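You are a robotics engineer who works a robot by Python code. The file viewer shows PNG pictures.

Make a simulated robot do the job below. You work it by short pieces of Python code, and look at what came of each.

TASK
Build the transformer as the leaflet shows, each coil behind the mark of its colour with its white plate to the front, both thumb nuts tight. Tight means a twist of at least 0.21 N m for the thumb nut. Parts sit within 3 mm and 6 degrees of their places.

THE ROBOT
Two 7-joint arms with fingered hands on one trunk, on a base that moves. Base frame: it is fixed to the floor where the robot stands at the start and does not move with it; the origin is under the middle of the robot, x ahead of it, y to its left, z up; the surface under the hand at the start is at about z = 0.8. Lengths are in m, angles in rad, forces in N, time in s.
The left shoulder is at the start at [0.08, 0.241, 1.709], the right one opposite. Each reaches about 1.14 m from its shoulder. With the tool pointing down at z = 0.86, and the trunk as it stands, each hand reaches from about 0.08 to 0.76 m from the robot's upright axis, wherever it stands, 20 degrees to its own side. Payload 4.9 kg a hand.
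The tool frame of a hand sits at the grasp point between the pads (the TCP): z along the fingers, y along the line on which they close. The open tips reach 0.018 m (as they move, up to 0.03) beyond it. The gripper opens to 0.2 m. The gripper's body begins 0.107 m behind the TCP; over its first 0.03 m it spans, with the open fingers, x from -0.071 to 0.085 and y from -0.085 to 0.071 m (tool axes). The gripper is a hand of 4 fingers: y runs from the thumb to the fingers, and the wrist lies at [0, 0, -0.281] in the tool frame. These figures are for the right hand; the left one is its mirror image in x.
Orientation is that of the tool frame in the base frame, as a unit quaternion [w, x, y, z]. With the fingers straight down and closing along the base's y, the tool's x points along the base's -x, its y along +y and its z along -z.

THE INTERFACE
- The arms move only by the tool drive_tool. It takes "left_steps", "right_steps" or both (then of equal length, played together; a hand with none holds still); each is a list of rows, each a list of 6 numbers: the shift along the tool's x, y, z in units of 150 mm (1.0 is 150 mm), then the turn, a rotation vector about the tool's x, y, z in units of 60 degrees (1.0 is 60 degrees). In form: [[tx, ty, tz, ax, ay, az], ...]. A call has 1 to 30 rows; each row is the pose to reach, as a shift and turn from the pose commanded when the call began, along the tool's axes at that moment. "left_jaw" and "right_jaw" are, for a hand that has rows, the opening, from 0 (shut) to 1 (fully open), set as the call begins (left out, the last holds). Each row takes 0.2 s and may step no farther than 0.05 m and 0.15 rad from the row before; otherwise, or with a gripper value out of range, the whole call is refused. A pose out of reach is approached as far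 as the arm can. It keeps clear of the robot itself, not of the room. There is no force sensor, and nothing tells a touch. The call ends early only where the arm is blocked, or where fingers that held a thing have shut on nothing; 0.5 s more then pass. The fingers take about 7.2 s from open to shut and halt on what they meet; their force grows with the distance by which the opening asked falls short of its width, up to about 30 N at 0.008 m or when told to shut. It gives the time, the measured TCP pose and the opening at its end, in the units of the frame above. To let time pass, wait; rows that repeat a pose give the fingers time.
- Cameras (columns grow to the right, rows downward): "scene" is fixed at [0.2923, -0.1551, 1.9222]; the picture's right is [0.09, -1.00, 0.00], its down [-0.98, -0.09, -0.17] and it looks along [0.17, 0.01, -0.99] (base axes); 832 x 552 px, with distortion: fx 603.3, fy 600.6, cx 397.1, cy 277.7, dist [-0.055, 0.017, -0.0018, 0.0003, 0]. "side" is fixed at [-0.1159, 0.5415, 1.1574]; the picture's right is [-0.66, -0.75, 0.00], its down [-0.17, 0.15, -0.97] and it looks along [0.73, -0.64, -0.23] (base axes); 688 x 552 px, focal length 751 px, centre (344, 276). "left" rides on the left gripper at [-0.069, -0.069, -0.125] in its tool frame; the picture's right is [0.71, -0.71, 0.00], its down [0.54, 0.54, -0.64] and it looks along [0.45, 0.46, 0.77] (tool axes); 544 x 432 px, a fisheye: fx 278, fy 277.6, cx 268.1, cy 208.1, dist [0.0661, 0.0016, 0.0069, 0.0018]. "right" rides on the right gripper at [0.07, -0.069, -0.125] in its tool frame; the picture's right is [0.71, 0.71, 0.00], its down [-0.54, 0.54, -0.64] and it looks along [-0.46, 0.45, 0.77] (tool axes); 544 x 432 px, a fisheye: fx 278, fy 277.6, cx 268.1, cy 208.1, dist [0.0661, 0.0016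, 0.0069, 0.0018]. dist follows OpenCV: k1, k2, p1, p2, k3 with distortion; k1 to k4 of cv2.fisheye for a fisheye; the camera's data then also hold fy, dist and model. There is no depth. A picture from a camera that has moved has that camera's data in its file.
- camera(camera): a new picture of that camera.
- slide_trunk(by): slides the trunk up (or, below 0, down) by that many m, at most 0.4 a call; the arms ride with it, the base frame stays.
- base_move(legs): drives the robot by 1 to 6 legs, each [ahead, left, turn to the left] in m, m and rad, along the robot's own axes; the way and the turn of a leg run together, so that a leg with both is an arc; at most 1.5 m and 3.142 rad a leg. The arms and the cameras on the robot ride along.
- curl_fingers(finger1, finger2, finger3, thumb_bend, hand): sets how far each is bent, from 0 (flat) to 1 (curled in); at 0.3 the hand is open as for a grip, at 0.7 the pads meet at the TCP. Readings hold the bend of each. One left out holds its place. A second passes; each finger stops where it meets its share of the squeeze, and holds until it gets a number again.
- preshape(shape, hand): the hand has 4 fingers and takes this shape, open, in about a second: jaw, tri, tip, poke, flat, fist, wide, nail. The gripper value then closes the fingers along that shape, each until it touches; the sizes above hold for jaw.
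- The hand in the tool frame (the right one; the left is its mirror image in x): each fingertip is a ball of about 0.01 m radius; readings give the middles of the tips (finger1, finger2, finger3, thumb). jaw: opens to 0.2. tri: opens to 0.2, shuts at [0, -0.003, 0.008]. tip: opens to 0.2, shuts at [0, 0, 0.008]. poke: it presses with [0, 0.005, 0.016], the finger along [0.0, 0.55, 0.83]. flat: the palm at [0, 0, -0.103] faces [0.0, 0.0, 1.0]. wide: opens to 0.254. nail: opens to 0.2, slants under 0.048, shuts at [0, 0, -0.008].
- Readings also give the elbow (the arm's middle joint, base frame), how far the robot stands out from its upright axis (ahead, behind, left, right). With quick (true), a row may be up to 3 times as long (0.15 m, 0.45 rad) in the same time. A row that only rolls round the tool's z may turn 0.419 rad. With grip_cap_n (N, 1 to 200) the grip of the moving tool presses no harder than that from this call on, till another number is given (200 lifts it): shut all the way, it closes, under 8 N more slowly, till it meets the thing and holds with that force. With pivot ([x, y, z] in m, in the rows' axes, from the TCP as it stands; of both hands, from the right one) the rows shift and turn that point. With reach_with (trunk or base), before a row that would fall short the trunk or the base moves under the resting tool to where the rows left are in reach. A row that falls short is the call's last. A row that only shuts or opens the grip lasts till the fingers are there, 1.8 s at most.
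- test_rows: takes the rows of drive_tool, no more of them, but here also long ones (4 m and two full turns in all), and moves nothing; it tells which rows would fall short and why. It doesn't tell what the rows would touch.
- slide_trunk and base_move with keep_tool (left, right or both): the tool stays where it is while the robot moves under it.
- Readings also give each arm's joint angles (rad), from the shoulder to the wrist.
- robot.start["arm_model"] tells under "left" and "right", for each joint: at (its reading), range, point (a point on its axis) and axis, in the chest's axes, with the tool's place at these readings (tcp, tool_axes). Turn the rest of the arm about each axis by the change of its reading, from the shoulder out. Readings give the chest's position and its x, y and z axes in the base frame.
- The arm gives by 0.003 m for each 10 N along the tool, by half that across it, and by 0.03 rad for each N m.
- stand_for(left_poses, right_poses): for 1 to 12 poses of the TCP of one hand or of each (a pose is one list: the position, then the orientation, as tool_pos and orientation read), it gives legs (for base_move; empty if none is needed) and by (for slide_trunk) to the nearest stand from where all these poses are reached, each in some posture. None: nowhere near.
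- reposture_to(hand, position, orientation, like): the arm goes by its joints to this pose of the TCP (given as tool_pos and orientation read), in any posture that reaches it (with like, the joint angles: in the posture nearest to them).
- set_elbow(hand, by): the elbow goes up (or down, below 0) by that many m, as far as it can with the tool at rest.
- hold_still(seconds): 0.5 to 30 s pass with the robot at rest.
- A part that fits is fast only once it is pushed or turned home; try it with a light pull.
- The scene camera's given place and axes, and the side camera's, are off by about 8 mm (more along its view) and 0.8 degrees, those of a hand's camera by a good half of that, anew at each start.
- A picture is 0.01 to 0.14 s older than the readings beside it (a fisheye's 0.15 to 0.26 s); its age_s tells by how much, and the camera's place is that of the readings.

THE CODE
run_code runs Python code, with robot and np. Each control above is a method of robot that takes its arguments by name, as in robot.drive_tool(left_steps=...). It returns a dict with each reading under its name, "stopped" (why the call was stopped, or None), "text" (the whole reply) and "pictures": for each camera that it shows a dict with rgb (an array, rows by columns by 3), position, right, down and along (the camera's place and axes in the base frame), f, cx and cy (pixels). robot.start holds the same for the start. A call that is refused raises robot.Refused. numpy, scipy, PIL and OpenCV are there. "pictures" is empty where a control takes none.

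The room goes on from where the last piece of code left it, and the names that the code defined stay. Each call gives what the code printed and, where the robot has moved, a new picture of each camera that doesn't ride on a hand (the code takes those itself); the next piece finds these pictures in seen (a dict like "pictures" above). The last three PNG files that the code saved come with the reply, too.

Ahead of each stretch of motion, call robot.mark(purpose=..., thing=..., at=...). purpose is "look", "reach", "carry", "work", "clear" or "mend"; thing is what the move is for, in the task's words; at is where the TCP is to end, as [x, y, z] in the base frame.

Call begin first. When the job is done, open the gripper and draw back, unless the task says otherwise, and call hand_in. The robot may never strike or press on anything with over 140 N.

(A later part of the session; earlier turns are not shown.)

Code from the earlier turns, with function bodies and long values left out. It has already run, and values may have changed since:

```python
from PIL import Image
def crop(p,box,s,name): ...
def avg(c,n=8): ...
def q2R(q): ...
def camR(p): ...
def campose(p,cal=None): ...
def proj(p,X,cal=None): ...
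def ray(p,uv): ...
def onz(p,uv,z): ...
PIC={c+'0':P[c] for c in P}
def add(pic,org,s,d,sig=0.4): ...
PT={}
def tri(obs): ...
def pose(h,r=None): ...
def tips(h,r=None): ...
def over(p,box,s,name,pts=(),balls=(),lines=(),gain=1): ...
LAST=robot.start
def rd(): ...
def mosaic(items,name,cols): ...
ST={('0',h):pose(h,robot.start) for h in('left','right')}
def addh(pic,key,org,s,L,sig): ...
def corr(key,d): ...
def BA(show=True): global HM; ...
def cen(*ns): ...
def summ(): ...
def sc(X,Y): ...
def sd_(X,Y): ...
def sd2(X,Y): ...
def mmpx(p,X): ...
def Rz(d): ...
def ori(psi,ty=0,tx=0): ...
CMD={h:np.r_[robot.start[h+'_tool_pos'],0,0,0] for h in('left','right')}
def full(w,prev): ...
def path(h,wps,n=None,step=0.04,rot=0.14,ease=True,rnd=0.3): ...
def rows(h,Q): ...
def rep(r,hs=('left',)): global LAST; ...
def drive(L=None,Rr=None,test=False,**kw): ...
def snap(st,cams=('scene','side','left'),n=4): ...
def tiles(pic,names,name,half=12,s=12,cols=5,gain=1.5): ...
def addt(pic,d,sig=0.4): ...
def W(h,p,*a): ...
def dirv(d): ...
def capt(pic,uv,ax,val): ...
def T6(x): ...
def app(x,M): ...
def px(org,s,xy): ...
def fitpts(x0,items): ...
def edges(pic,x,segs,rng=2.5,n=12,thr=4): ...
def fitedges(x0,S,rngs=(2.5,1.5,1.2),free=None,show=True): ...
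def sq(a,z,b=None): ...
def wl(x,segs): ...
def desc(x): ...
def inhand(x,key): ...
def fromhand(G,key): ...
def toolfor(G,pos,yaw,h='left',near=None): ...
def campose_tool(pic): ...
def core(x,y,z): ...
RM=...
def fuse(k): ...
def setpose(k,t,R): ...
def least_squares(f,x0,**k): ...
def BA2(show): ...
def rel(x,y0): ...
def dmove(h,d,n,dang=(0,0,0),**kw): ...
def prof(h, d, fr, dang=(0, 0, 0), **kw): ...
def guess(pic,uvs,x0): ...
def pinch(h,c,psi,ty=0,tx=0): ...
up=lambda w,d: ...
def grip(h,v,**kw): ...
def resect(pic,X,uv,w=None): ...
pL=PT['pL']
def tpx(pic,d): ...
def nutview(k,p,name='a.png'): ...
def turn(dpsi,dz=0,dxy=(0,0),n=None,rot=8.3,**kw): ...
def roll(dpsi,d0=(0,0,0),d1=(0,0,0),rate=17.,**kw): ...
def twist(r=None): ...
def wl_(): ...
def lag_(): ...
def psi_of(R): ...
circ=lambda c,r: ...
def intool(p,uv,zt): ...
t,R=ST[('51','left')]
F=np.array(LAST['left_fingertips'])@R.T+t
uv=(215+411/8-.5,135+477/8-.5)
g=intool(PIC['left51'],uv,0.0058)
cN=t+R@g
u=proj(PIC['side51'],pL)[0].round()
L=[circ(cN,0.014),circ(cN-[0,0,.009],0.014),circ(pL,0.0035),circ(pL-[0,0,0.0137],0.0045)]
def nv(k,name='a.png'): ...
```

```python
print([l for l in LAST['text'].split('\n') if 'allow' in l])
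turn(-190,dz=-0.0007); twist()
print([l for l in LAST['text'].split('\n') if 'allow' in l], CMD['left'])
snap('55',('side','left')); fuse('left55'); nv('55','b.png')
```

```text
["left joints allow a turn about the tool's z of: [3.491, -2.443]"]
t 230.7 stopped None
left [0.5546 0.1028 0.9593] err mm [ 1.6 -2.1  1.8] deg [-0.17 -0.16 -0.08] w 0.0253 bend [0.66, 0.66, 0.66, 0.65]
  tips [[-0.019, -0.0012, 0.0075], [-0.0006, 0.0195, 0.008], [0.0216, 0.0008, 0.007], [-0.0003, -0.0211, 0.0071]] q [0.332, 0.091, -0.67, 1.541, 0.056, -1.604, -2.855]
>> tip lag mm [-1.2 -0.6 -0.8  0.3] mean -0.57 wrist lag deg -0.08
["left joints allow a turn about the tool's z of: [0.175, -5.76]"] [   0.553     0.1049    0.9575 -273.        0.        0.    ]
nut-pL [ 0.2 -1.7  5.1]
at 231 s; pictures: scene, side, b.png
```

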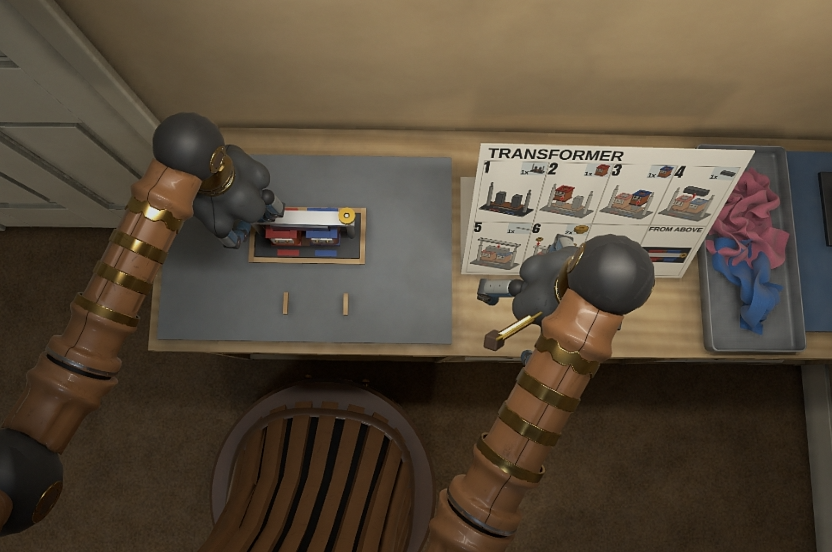

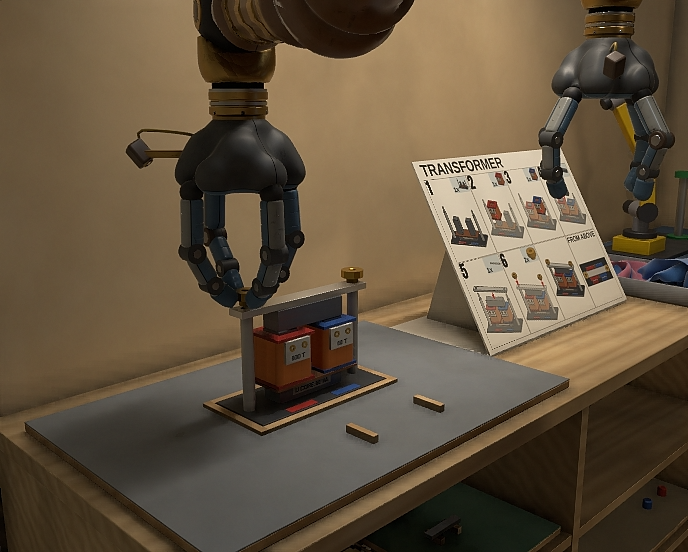

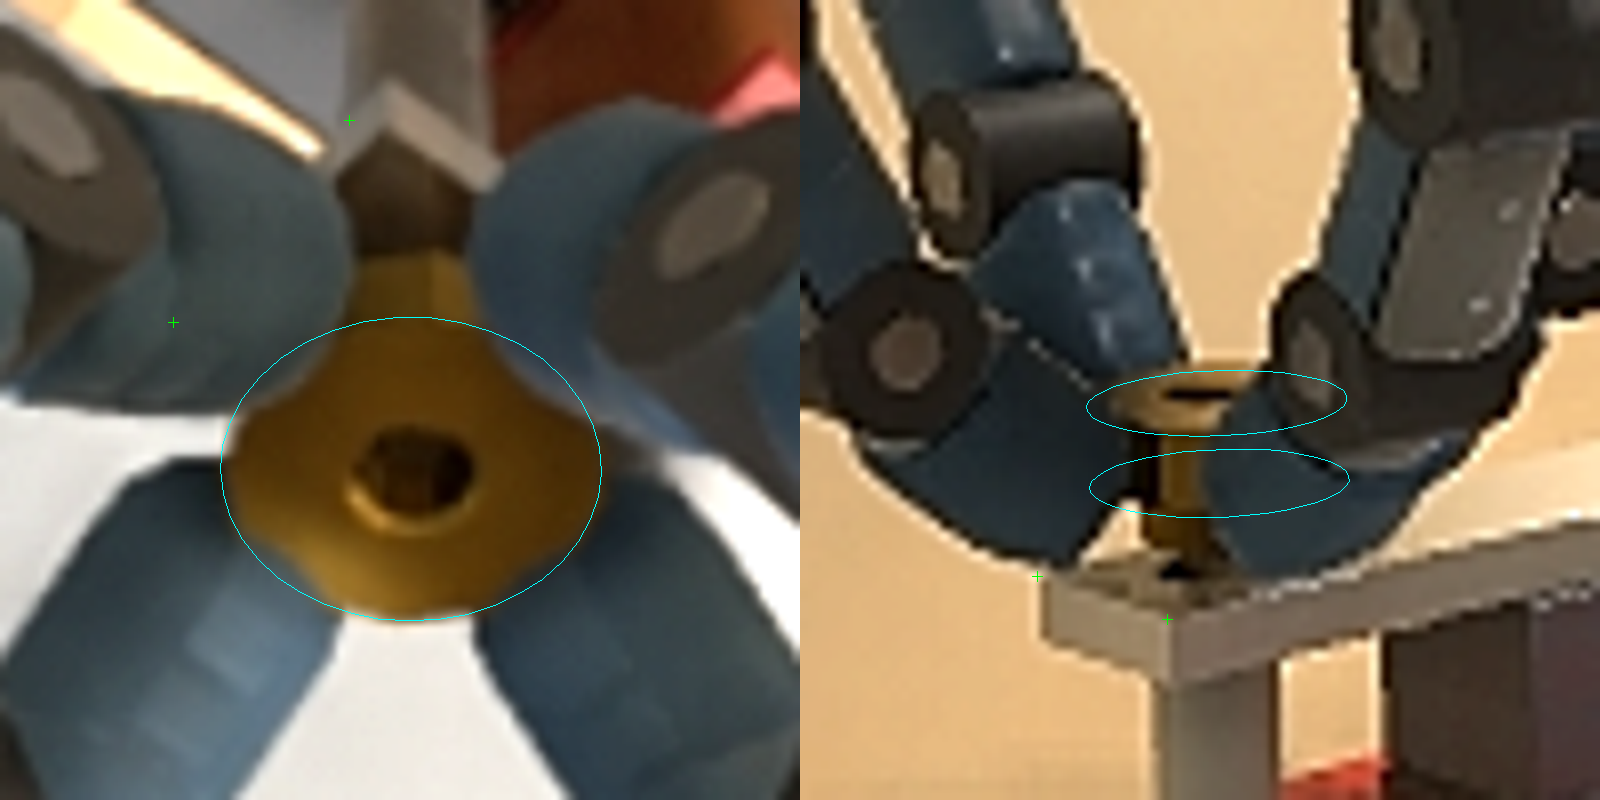

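```python
gxy=np.zeros(3); tot=325
for i in range(3):
    grip('left',0.2)
    d=np.r_[np.array([0.5533,0.1040])-CMD['left'][:2],0]
    roll(330,d0=d)
    grip('left',0,grip_cap_n=12); twist()
    snap(f'56_{i}a',('left',))
    roll(-330,d0=(0,0,-0.0005),d1=(0,0,-0.0005)); twist(); tot+=330
    snap(f'56_{i}',('side','left')); fuse(f'left56_{i}')
    if wl_()>0.45: break
nv(f'56_{i}','a.png'); print(tot,CMD['left'])
mosaic([over(PIC[f'left56_{j}{s}'],(235,160,295,220),6,None,gain=2.2) for s in('a','') for j in range(i+1)],'b.png',3)
```

```text
t 231.9 stopped None
left [0.5517 0.1039 0.9602] err mm [-1.3 -1.   2.7] deg [-0.08 -0.08  0.08] w 0.0388 bend [0.62, 0.62, 0.62, 0.62]
  tips [[-0.029, 0.0001, 0.008], [0.0002, 0.0289, 0.008], [0.0303, -0.0006, 0.0073], [-0.0003, -0.0299, 0.0071]] q [0.332, 0.091, -0.67, 1.541, 0.056, -1.606, -2.854]
t 236.6 stopped None
left [0.5534 0.1023 0.9597] err mm [ 0.1 -1.7  2.2] deg [-0.15 -0.21  0.23] w 0.0385 bend [0.62, 0.62, 0.62, 0.62]
  tips [[-0.029, 0.0001, 0.008], [0.0002, 0.0289, 0.008], [0.0303, -0.0006, 0.0073], [-0.0002, -0.029, 0.0077]] q [-0.024, 0.079, -0.281, 1.538, 0.023, -1.606, 2.873]
t 237.9 stopped None
left [0.555  0.1018 0.9589] err mm [ 1.7 -2.2  1.4] deg [-0.09 -0.31 -0.13] w 0.0215 bend [0.66, 0.66, 0.66, 0.66]
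  tips [[-0.021, 0.0008, 0.0083], [-0.0004, 0.0197, 0.0081], [0.0206, 0.0003, 0.0074], [0.0, -0.0198, 0.0073]] q [-0.024, 0.079, -0.281, 1.536, 0.021, -1.604, 2.871]
>> tip lag mm [ 0.8 -0.4 -0.3 -0. ] mean 0.03 wrist lag deg -0.13
t 242.6 stopped None
left [0.5551 0.1029 0.9577] err mm [ 1.8 -1.1  1.2] deg [ 0.32 -0.33 -0.16] w 0.0206 bend [0.66, 0.66, 0.66, 0.66]
  tips [[-0.0204, -0.0001, 0.0076], [-0.0004, 0.0197, 0.0081], [0.0206, 0.0003, 0.0074], [0.0004, -0.0194, 0.0087]] q [0.288, 0.093, -0.63, 1.531, 0.049, -1.599, -2.857]
>> tip lag mm [-0.1 -0.4 -0.3 -0.4] mean -0.3 wrist lag deg -0.16
t 243.7 stopped None
left [0.5538 0.1033 0.9571] err mm [ 0.5 -0.7  0.6] deg [ 0.24 -0.25  0.  ] w 0.0399 bend [0.62, 0.62, 0.62, 0.62]
  tips [[-0.0298, -0.0004, 0.0076], [0.0003, 0.0287, 0.0082], [0.029, 0.0001, 0.0071], [-0.0003, -0.0297, 0.0099]] q [0.288, 0.093, -0.628, 1.531, 0.049, -1.6, -2.854]
t 248.4 stopped None
left [0.5533 0.1028 0.9584] err mm [ 0.  -1.2  1.9] deg [ 0.37 -0.19  0.13] w 0.0399 bend [0.62, 0.62, 0.62, 0.62]
  tips [[-0.0298, 0.0001, 0.0082], [0.0003, 0.0287, 0.0082], [0.029, 0.0001, 0.0071], [-0.0003, -0.0297, 0.0099]] q [-0.052, 0.08, -0.257, 1.529, 0.016, -1.604, 2.875]
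t 249.9 stopped None
left [0.5536 0.1028 0.9581] err mm [ 0.3 -1.2  1.6] deg [ 0.21 -0.15 -0.03] w 0.0228 bend [0.66, 0.66, 0.66, 0.65]
  tips [[-0.0209, -0.0004, 0.0073], [0.0, 0.0214, 0.0067], [0.0211, -0.0001, 0.0085], [-0.001, -0.0205, 0.0077]] q [-0.052, 0.079, -0.257, 1.531, 0.014, -1.602, 2.873]
>> tip lag mm [-0.4  0.   0.1  1. ] mean 0.18 wrist lag deg -0.03
t 254.5 stopped None
left [0.5539 0.1024 0.9586] err mm [ 0.6 -1.6  3.1] deg [-0.   -0.16 -0.24] w 0.0228 bend [0.66, 0.66, 0.66, 0.65]
  tips [[-0.0196, 0.0012, 0.0082], [0.0012, 0.0215, 0.0074], [0.0209, 0.0008, 0.0085], [0.0002, -0.0198, 0.0076]] q [0.262, 0.093, -0.597, 1.529, 0.051, -1.6, -2.864]
>> tip lag mm [ 1.2  1.2 -0.8 -0.2] mean 0.35 wrist lag deg -0.24
t 255.8 stopped None
left [0.5536 0.1023 0.9563] err mm [ 0.3 -1.7  0.8] deg [-0.08 -0.08 -0.08] w 0.0409 bend [0.62, 0.62, 0.62, 0.62]
  tips [[-0.0306, 0.0002, 0.0088], [-0.0001, 0.029, 0.0079], [0.0299, 0.0, 0.0078], [0.0002, -0.0307, 0.0079]] q [0.26, 0.091, -0.597, 1.529, 0.052, -1.6, -2.857]
t 260.6 stopped None
left [0.5552 0.1026 0.9577] err mm [ 1.9 -1.4  2.2] deg [-0.09 -0.31 -0.03] w 0.0405 bend [0.62, 0.62, 0.62, 0.62]
  tips [[-0.0306, 0.0002, 0.0088], [-0.0002, 0.0291, 0.0083], [0.0299, 0.0, 0.0078], [-0.0003, -0.0287, 0.0078]] q [0.033, 0.08, -0.344, 1.529, 0.028, -1.599, 2.878]
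t 262.6 stopped None
left [0.553  0.1029 0.9561] err mm [-0.3 -1.1  0.6] deg [-0.05 -0.16 -0.28] w 0.0236 bend [0.66, 0.66, 0.66, 0.65]
  tips [[-0.0198, 0.0003, 0.0086], [0.0, 0.02, 0.0076], [0.021, -0.0003, 0.0082], [0.0005, -0.0207, 0.0083]] q [0.033, 0.08, -0.344, 1.529, 0.028, -1.597, 2.875]
>> tip lag mm [ 0.3  0.   0.3 -0.5] mean 0.02 wrist lag deg -0.28
t 267.3 stopped None
left [0.5538 0.1031 0.9561] err mm [ 0.5 -0.9  1.6] deg [-0.25 -0.4   0.08] w 0.0234 bend [0.66, 0.66, 0.65, 0.65]
  tips [[-0.0198, 0.0003, 0.0086], [0.0, 0.02, 0.0076], [0.021, -0.0003, 0.0082], [0.0005, -0.0207, 0.0083]] q [0.326, 0.087, -0.663, 1.531, 0.054, -1.588, -2.854]
>> tip lag mm [ 0.3  0.   0.3 -0.5] mean 0.02 wrist lag deg 0.08
nut-pL [-0.4 -1.4  1.7]
1315 [   0.5533    0.104     0.9545 -273.        0.        0.    ]
at 267 s; pictures: scene, side, a.png, b.png
```

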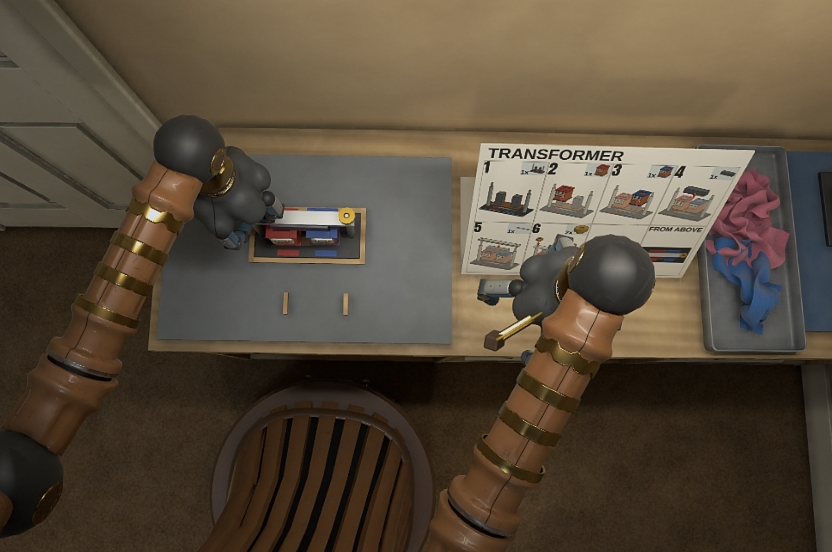

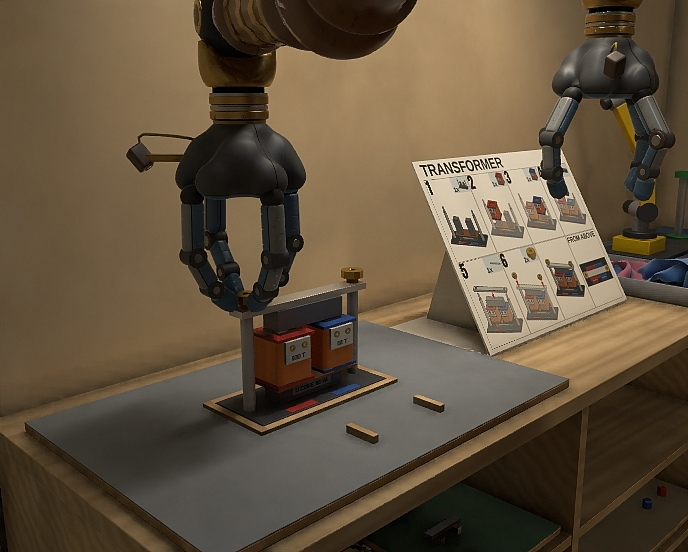

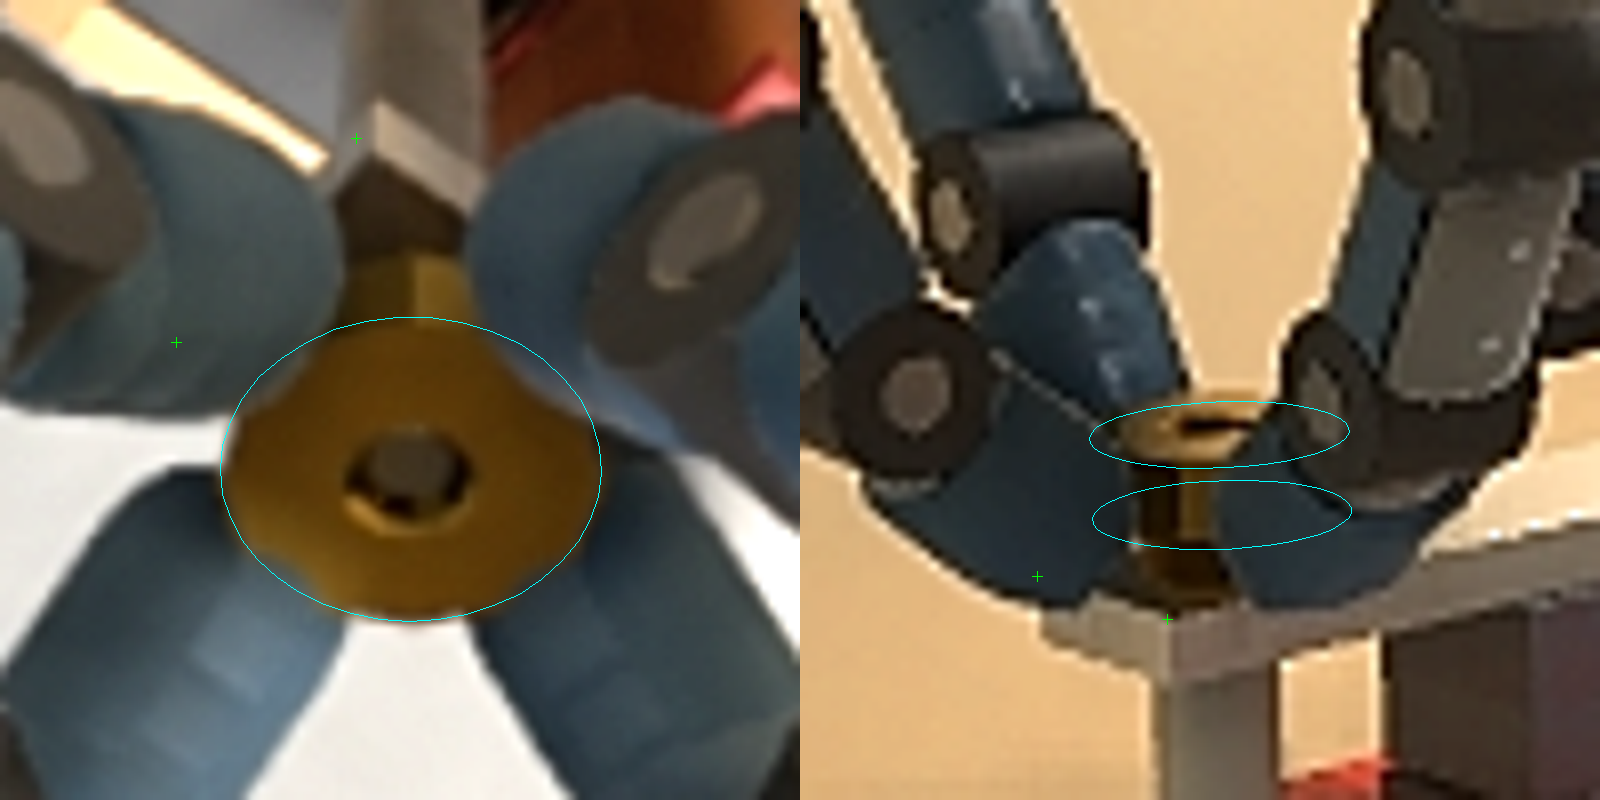

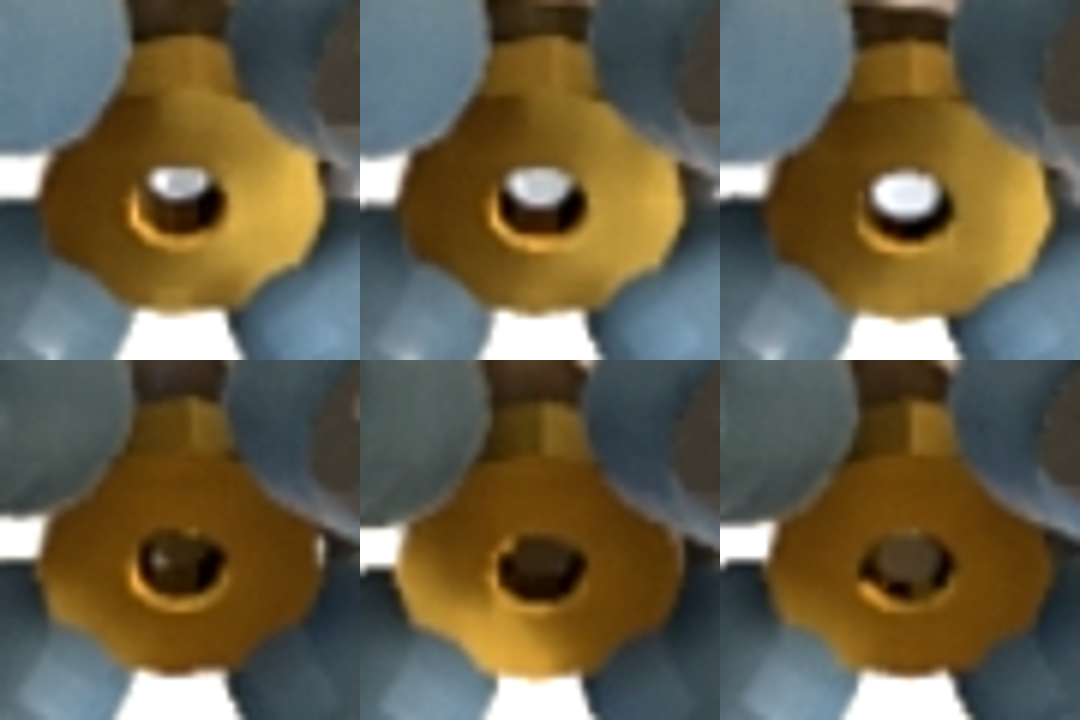

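```python
grip('left',0.2)
roll(330,d0=(0.0002,0.0002,-0.0002))
grip('left',0,grip_cap_n=30); twist()
LOG=[]
def meas(k):
    snap(k,('side','left'))
    w2=((psi_of(camR(PIC['left'+k])@RM['left'].T)-CMD['left'][3]+180)%360)-180
    LOG.append((k,CMD['left'][3],wl_(),w2,lag_())); print('##',k,np.round(LOG[-1][1:],2)); return (wl_()+w2)/2
meas('57_0')
turn(-120,dz=-0.0002); w=meas('57_1'); i=1
while w<0.27 and CMD['left'][3]>-200:
    i+=1; turn(-20,n=4); w=meas(f'57_{i}')
mosaic([over(PIC['left'+l[0]],(235,160,295,220),6,None,gain=2.2) for l in LOG],'b.png',4)
nutview(LOG[-1][0],pL,'a.png')
```

```text
t 268.4 stopped None
left [0.5545 0.1042 0.9575] err mm [1.2 0.2 3. ] deg [-0.17 -0.32 -0.24] w 0.0397 bend [0.62, 0.63, 0.62, 0.62]
  tips [[-0.029, -0.0007, 0.0083], [0.0, 0.029, 0.0078], [0.0303, -0.0005, 0.0082], [-0.0002, -0.0296, 0.0084]] q [0.325, 0.089, -0.663, 1.531, 0.054, -1.593, -2.859]
t 273.2 stopped None
left [0.5543 0.1027 0.9564] err mm [ 0.8 -1.5  2.1] deg [-0.05 -0.16 -0.03] w 0.04 bend [0.62, 0.62, 0.62, 0.62]
  tips [[-0.0303, 0.0008, 0.0085], [0.0, 0.029, 0.0078], [0.0303, -0.0005, 0.0082], [-0.0006, -0.0305, 0.008]] q [-0.028, 0.08, -0.279, 1.522, 0.021, -1.595, 2.875]
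t 274.9 stopped None
left [0.5547 0.1032 0.956 ] err mm [ 1.2 -1.   1.7] deg [-0.05 -0.16 -0.03] w 0.023 bend [0.67, 0.66, 0.66, 0.65]
  tips [[-0.019, -0.0001, 0.0077], [-0.0003, 0.0197, 0.0068], [0.0207, 0.0003, 0.0072], [0.0004, -0.0203, 0.0079]] q [-0.026, 0.079, -0.279, 1.524, 0.019, -1.593, 2.871]
>> tip lag mm [-0.1 -0.3 -0.3 -0.4] mean -0.28 wrist lag deg -0.03
## 57_0 [57.   -0.03 -0.06 -0.28]
t 278.5 stopped None
left [0.5545 0.1014 0.9551] err mm [ 1.  -2.8  1. ] deg [-0.08 -0.35  0.23] w 0.023 bend [0.67, 0.66, 0.66, 0.65]
  tips [[-0.019, 0.0005, 0.0084], [-0.0003, 0.0197, 0.0068], [0.0191, 0.0011, 0.007], [-0.0003, -0.0195, 0.0068]] q [0.04, 0.079, -0.353, 1.525, 0.028, -1.59, 0.789]
## 57_1 [-63.     0.23   0.19  -0.15]
t 279.8 stopped None
left [0.5542 0.1018 0.9557] err mm [ 0.7 -2.4  1.6] deg [-0.15 -0.17 -0.19] w 0.023 bend [0.67, 0.66, 0.66, 0.65]
  tips [[-0.0188, 0.0019, 0.0081], [0.0002, 0.0197, 0.0074], [0.0213, -0.0002, 0.0071], [-0.0003, -0.0195, 0.0068]] q [0.164, 0.082, -0.49, 1.527, 0.038, -1.593, 0.443]
## 57_2 [-83.    -0.19  -0.19   0.65]
t 280.9 stopped None
left [0.5538 0.1023 0.9557] err mm [ 0.3 -1.9  1.6] deg [-0.18 -0.14 -0.07] w 0.0232 bend [0.67, 0.66, 0.66, 0.65]
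  tips [[-0.0188, 0.0019, 0.0081], [0.0002, 0.0197, 0.0074], [0.0211, 0.0009, 0.0067], [-0.0003, -0.0195, 0.0068]] q [0.176, 0.084, -0.501, 1.525, 0.044, -1.595, 0.096]
## 57_3 [-103.     -0.07   -0.02    0.38]
t 281.9 stopped None
left [0.5516 0.1025 0.9539] err mm [-1.9 -1.7 -0.2] deg [-0.16  0.05  0.39] w 0.0232 bend [0.67, 0.66, 0.66, 0.65]
  tips [[-0.0185, 0.0029, 0.0075], [0.0014, 0.0209, 0.0065], [0.0214, -0.0003, 0.0072], [-0.0003, -0.0195, 0.0068]] q [0.188, 0.086, -0.515, 1.525, 0.044, -1.595, -0.243]
## 57_4 [-123.      0.39    0.31    1.22]
Traceback (most recent call last):
  File "code85", line 13, in <module>
    mosaic([over(PIC['left'+l[0]],(235,160,295,220),6,None,gain=2.2) for l in LOG],'b.png',4)
                     ~~~~~~^~~~~
TypeError: can only concatenate str (not "float") to str
at 282 s; pictures: scene, side
```

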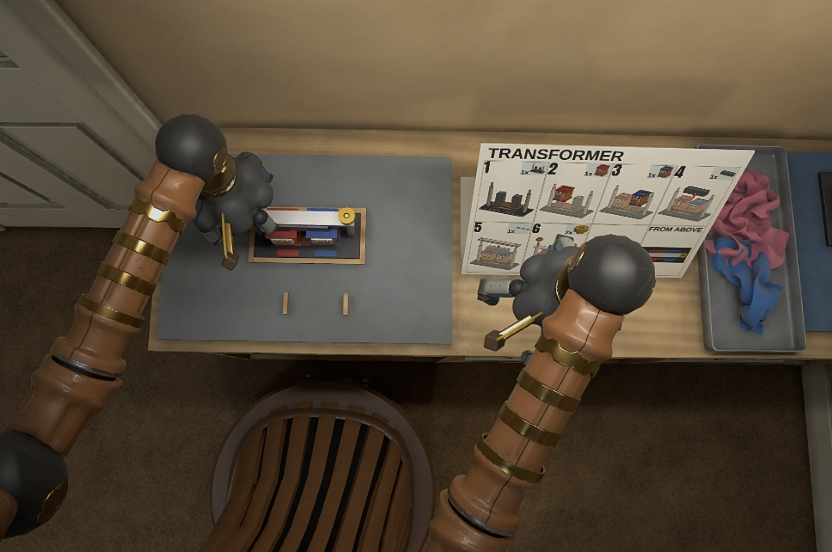

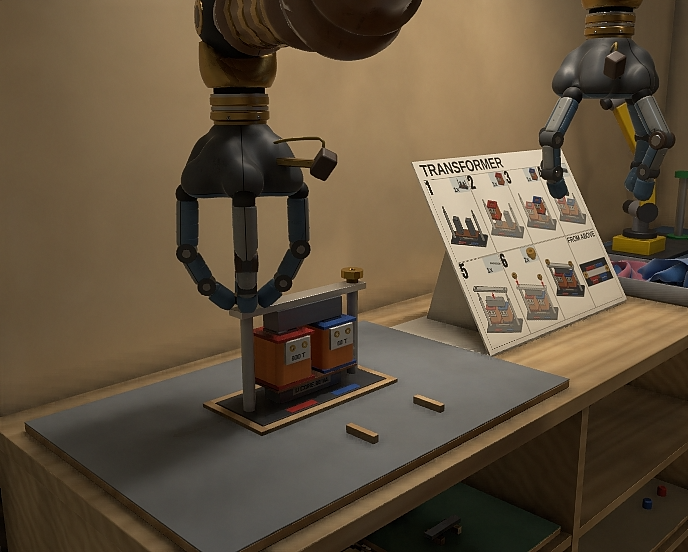

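```python
mosaic([over(PIC[f'left57_{j}'],(235,160,295,220),8,None,gain=2.2) for j in range(5)],'b.png',3)
nutview('57_4',pL,'a.png')
```

```text
at 282 s; pictures: b.png, a.png
```

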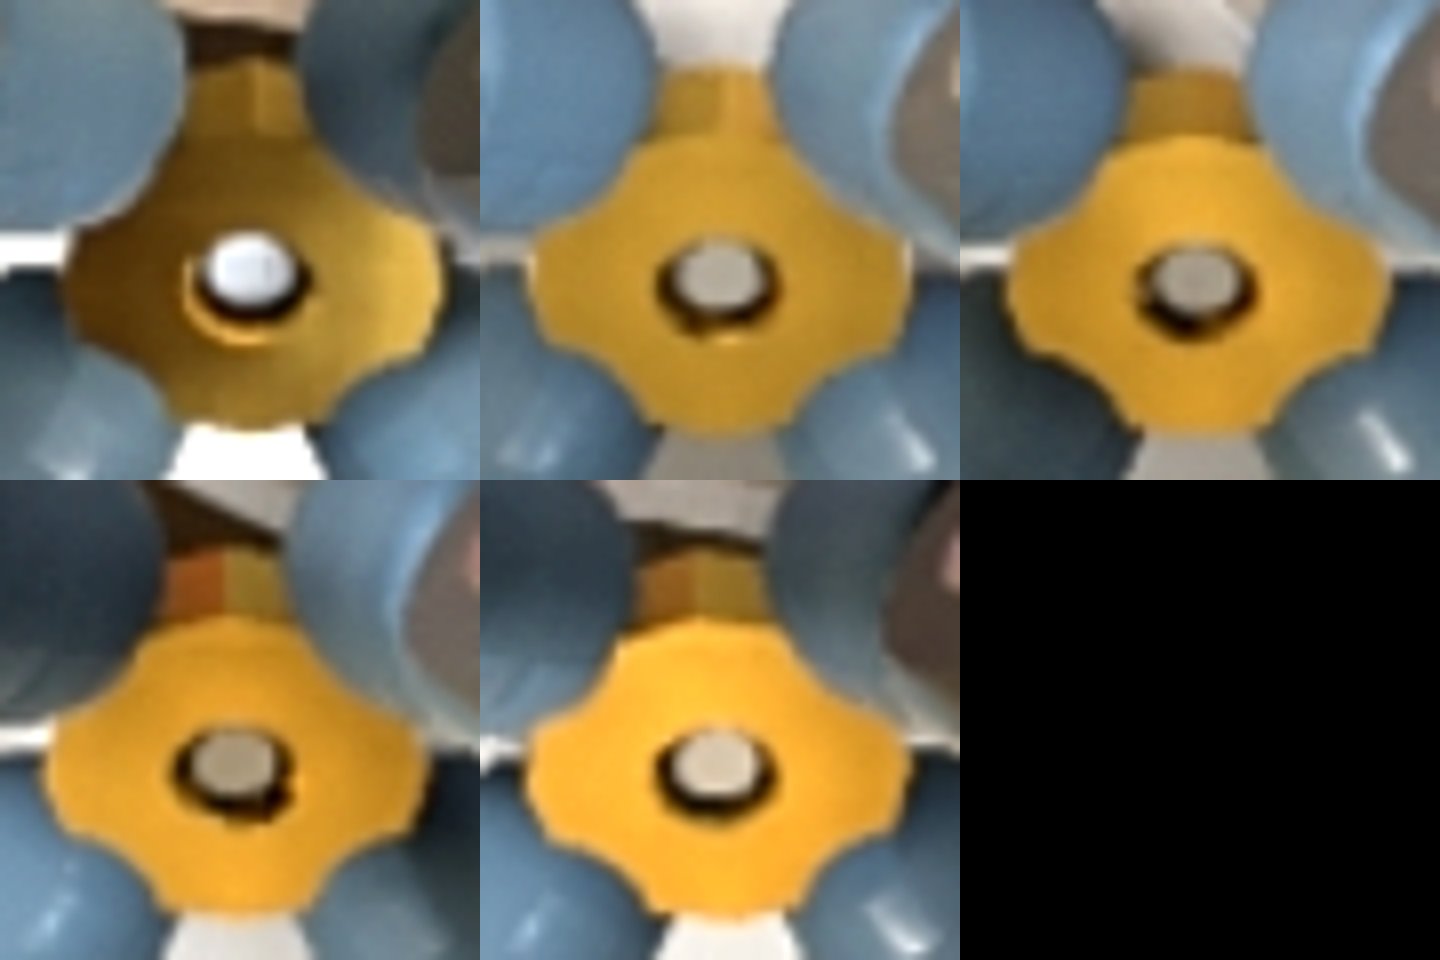

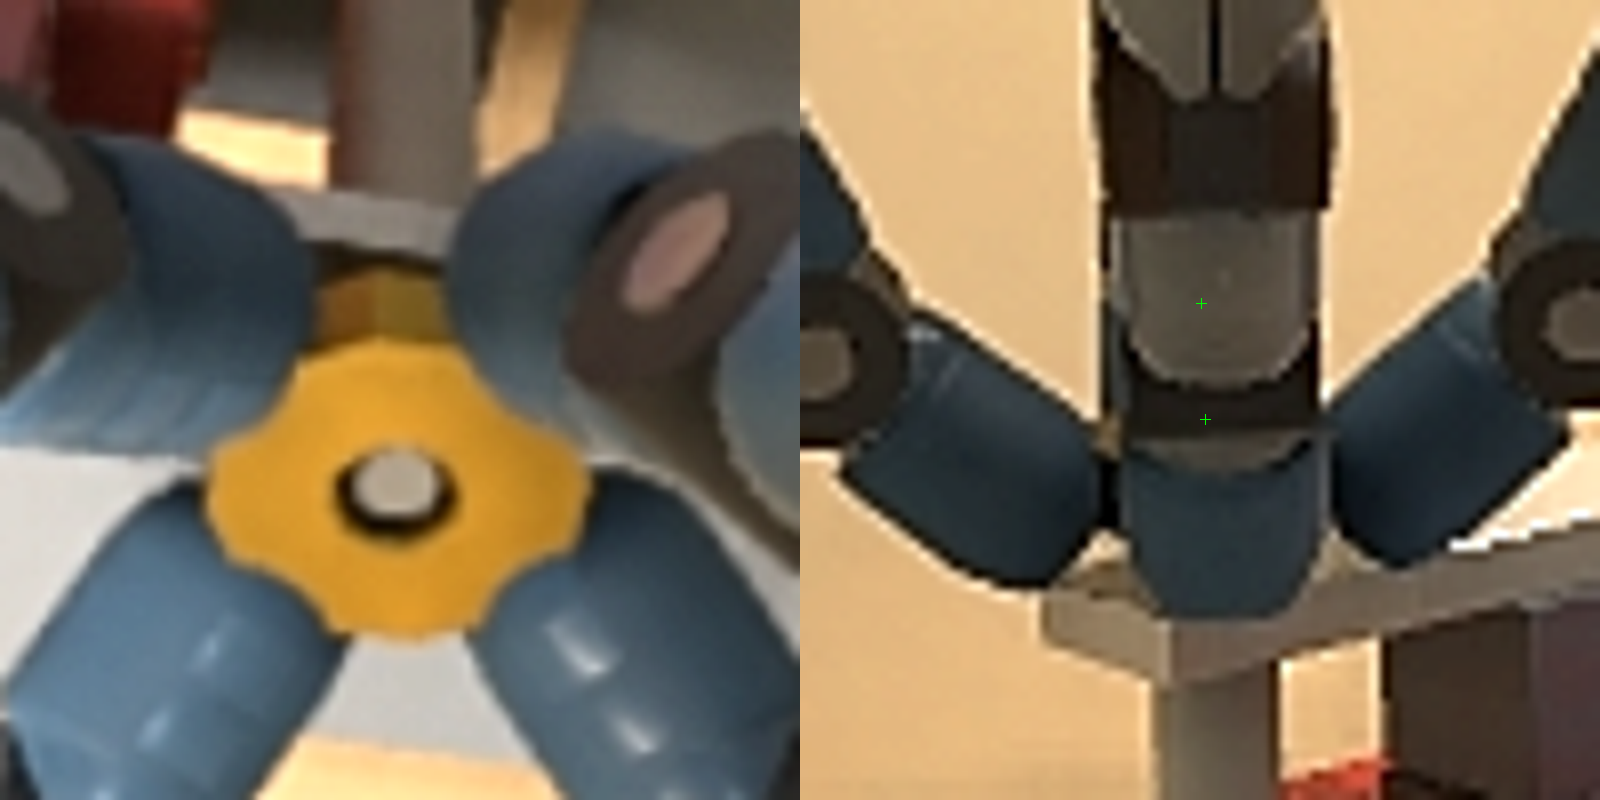

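```python
MLOG=[]
def meas(k):
    snap(k,('side','left')); print('##',k,CMD['left'][3],round(wl_(),2),round(lag_(),2)); return wl_()
turn(-32,n=6); meas('57_5')
mosaic([over(PIC[f'left57_{j}'],(235,160,295,220),8,None,gain=2.2) for j in (3,4,5)],'b.png',3)
nutview('57_5',pL,'a.png')
```

```text
t 283.6 stopped None
left [0.5531 0.1043 0.955 ] err mm [-0.4  0.1  0.9] deg [-0.06 -0.25  0.43] w 0.0225 bend [0.67, 0.66, 0.66, 0.65]
  tips [[-0.0185, 0.0029, 0.0075], [0.0014, 0.0209, 0.0065], [0.0214, -0.0003, 0.0072], [0.0003, -0.0181, 0.0068]] q [0.209, 0.084, -0.536, 1.527, 0.042, -1.592, -0.799]
## 57_5 -155.0 0.43 1.08
at 284 s; pictures: scene, side, b.png, a.png
```

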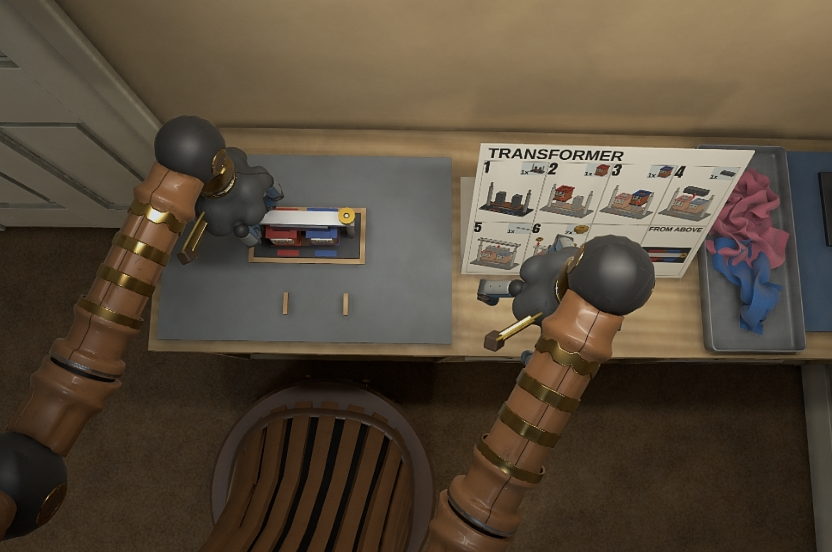

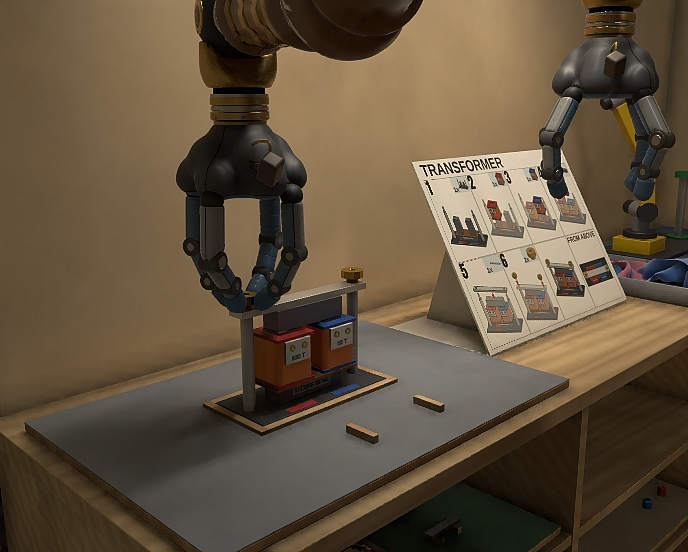

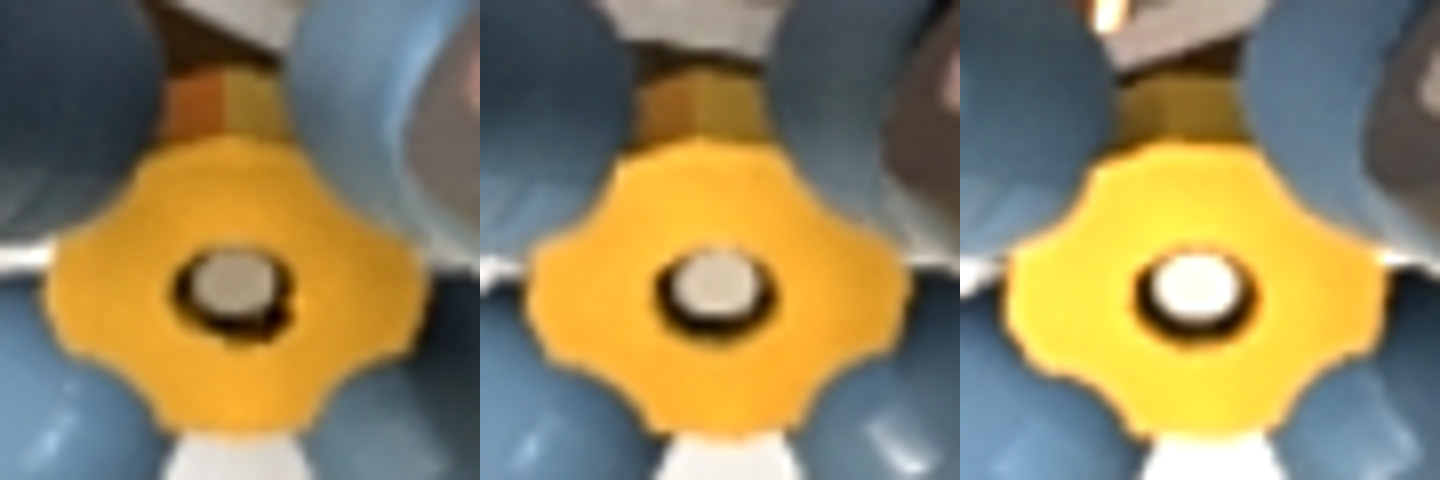

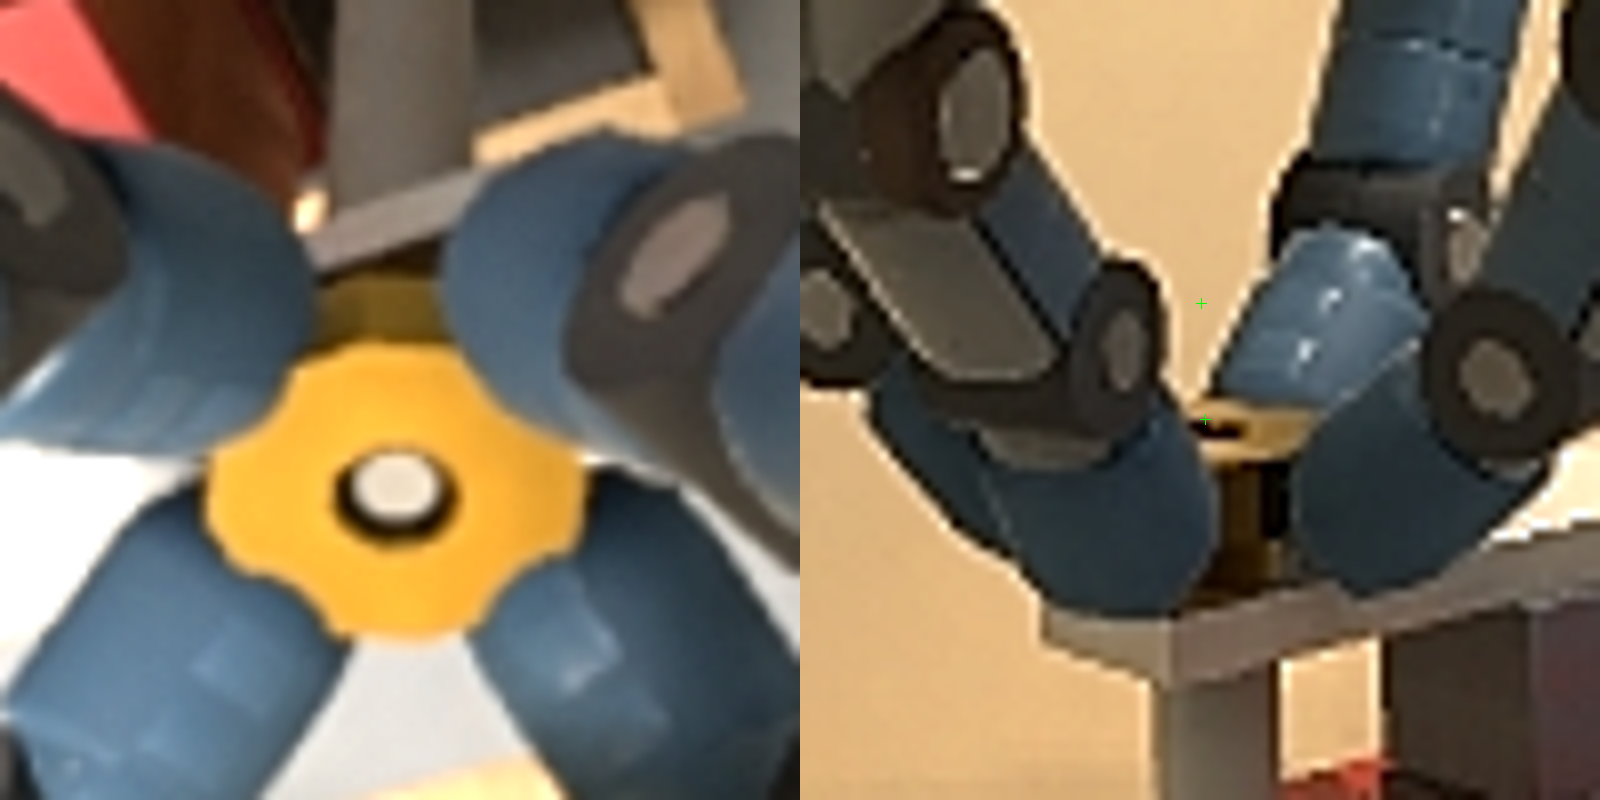

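```python
import cv2
def topview(k,cmd,f=260,N=900):
    # virtual downward pinhole at the camera's place, from the COMMANDED yaw
    p=dict(PIC['left'+k]); PIC['tmp']=p
    setpose('tmp',np.array(cmd[:3]),ori(cmd[3],0,0)); c,_=campose(p)
    u,v=np.meshgrid(np.arange(N)-N/2,np.arange(N)-N/2)
    D=np.stack([-v/f,-u/f,-np.ones_like(u)],-1).reshape(-1,3)
    uv=proj(p,c+D).reshape(N,N,2).astype(np.float32)
    im=cv2.remap(p['rgb'],uv[...,0],uv[...,1],cv2.INTER_CUBIC)
    return im,uv,c
ps={'57_1':-63,'57_2':-83,'57_3':-103,'57_4':-123,'57_5':-155}
TV={k:topview(k,[0.5536,0.1031,0.955,a]) for k,a in ps.items()}
mosaic([Image.fromarray(TV[k][0]).resize((600,600)) for k in ps],'a.png',3)
```

```text
at 284 s; pictures: a.png
```

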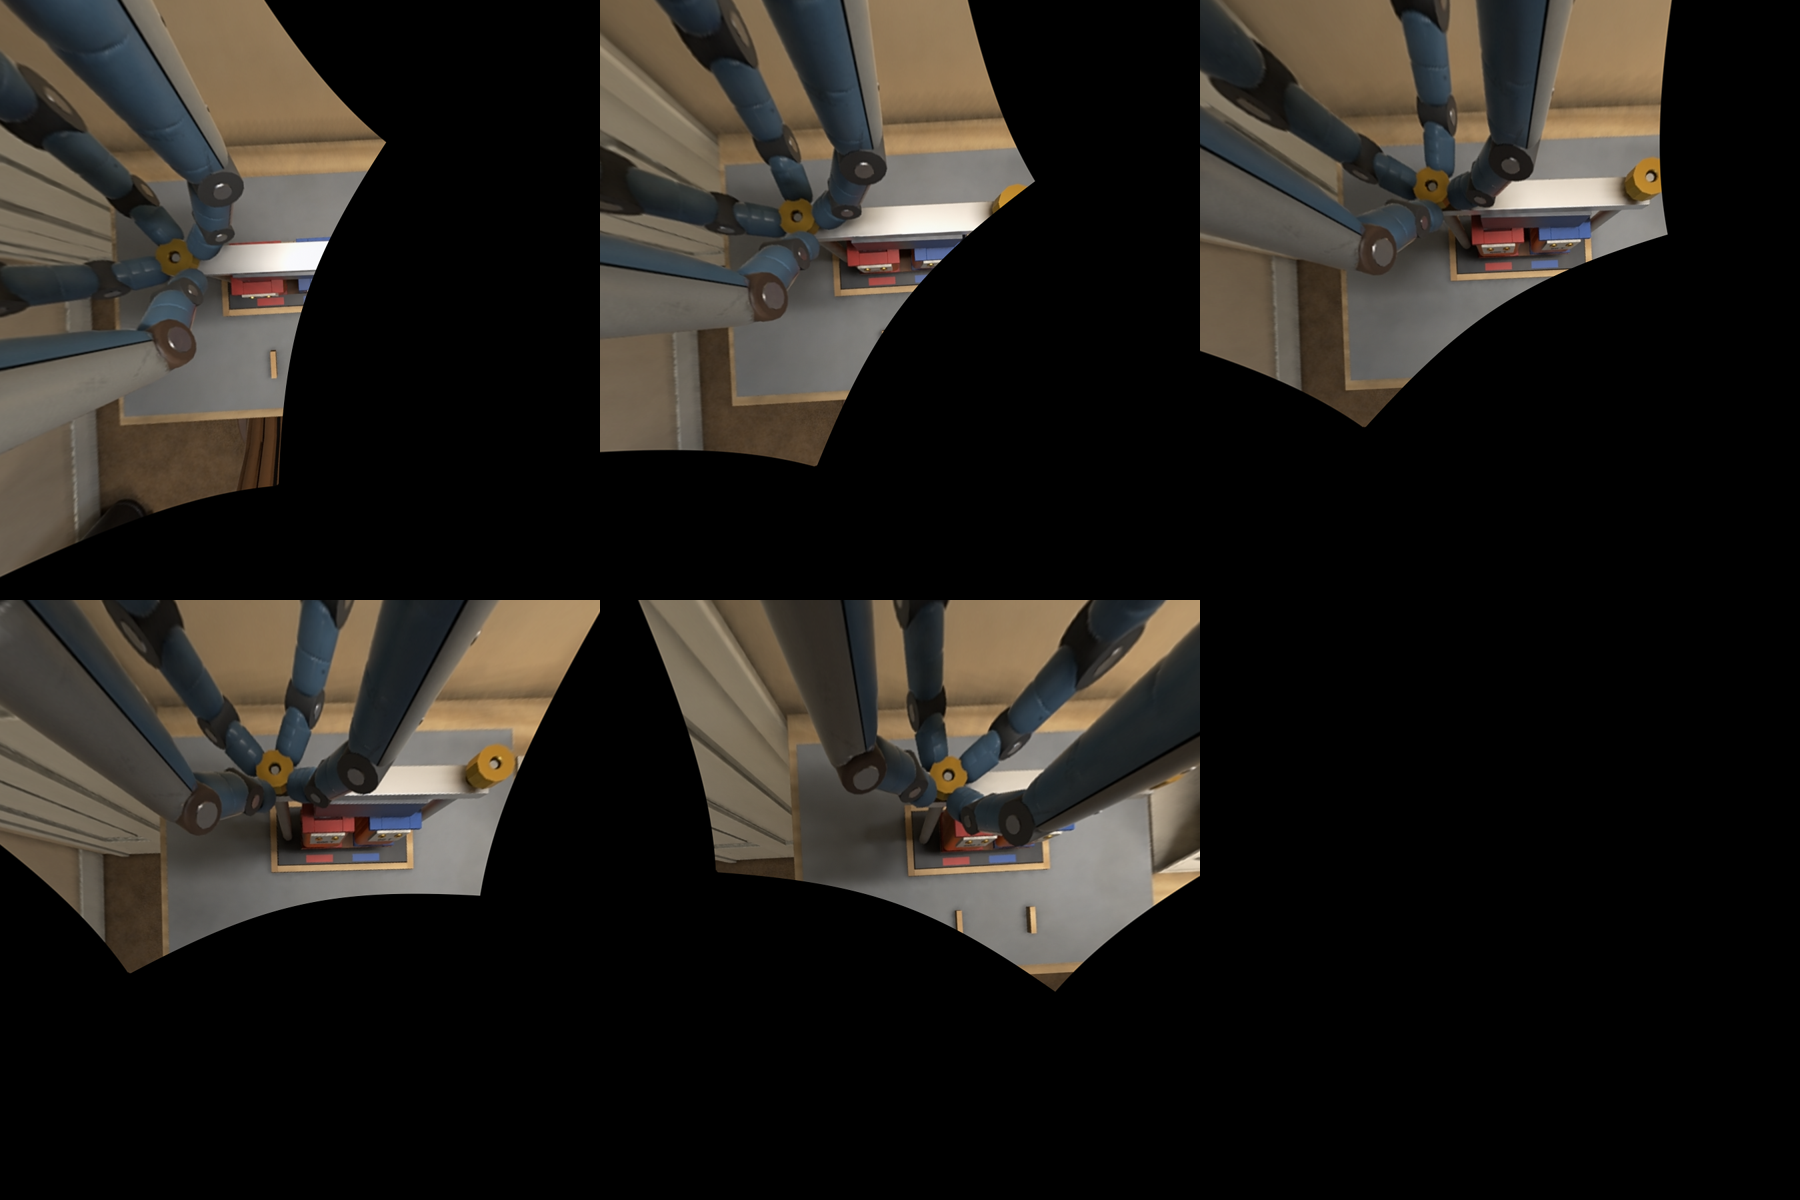

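```python
turn(-16,n=4); meas('57_6')
grip('left',0.22); meas('58')
mosaic([over(PIC[f'left{j}'],(235,160,295,220),8,None,gain=2.0) for j in ('57_5','57_6','58')],'b.png',3)
nutview('58',pL,'a.png')
mosaic([Image.fromarray(PIC['left'+k]['rgb']).resize((816,648)) for k in ('57_6','58')],'c.png',2)
```

```text
t 284.7 stopped None
left [0.5536 0.1048 0.955 ] err mm [0.1 0.6 0.9] deg [-0.23 -0.02  1.21] w 0.0227 bend [0.67, 0.66, 0.66, 0.65]
  tips [[-0.0188, 0.0039, 0.008], [0.0021, 0.0218, 0.0078], [0.0214, -0.0003, 0.0072], [0.0003, -0.0181, 0.0068]] q [0.22, 0.087, -0.546, 1.524, 0.049, -1.593, -1.066]
## 57_6 -171.0 1.21 1.5
t 286.1 stopped None
left [0.5545 0.1033 0.9562] err mm [ 1.  -0.9  2.1] deg [-0.11 -0.12  0.06] w 0.0453 bend [0.61, 0.61, 0.61, 0.61]
  tips [[-0.0335, -0.0001, 0.0086], [0.0005, 0.0319, 0.0081], [0.0322, -0.0003, 0.0076], [-0.0003, -0.0317, 0.0078]] q [0.22, 0.089, -0.548, 1.525, 0.049, -1.597, -1.082]
## 58 -171.0 0.06 0.25
at 286 s; pictures: scene, side, b.png, a.png, c.png
```

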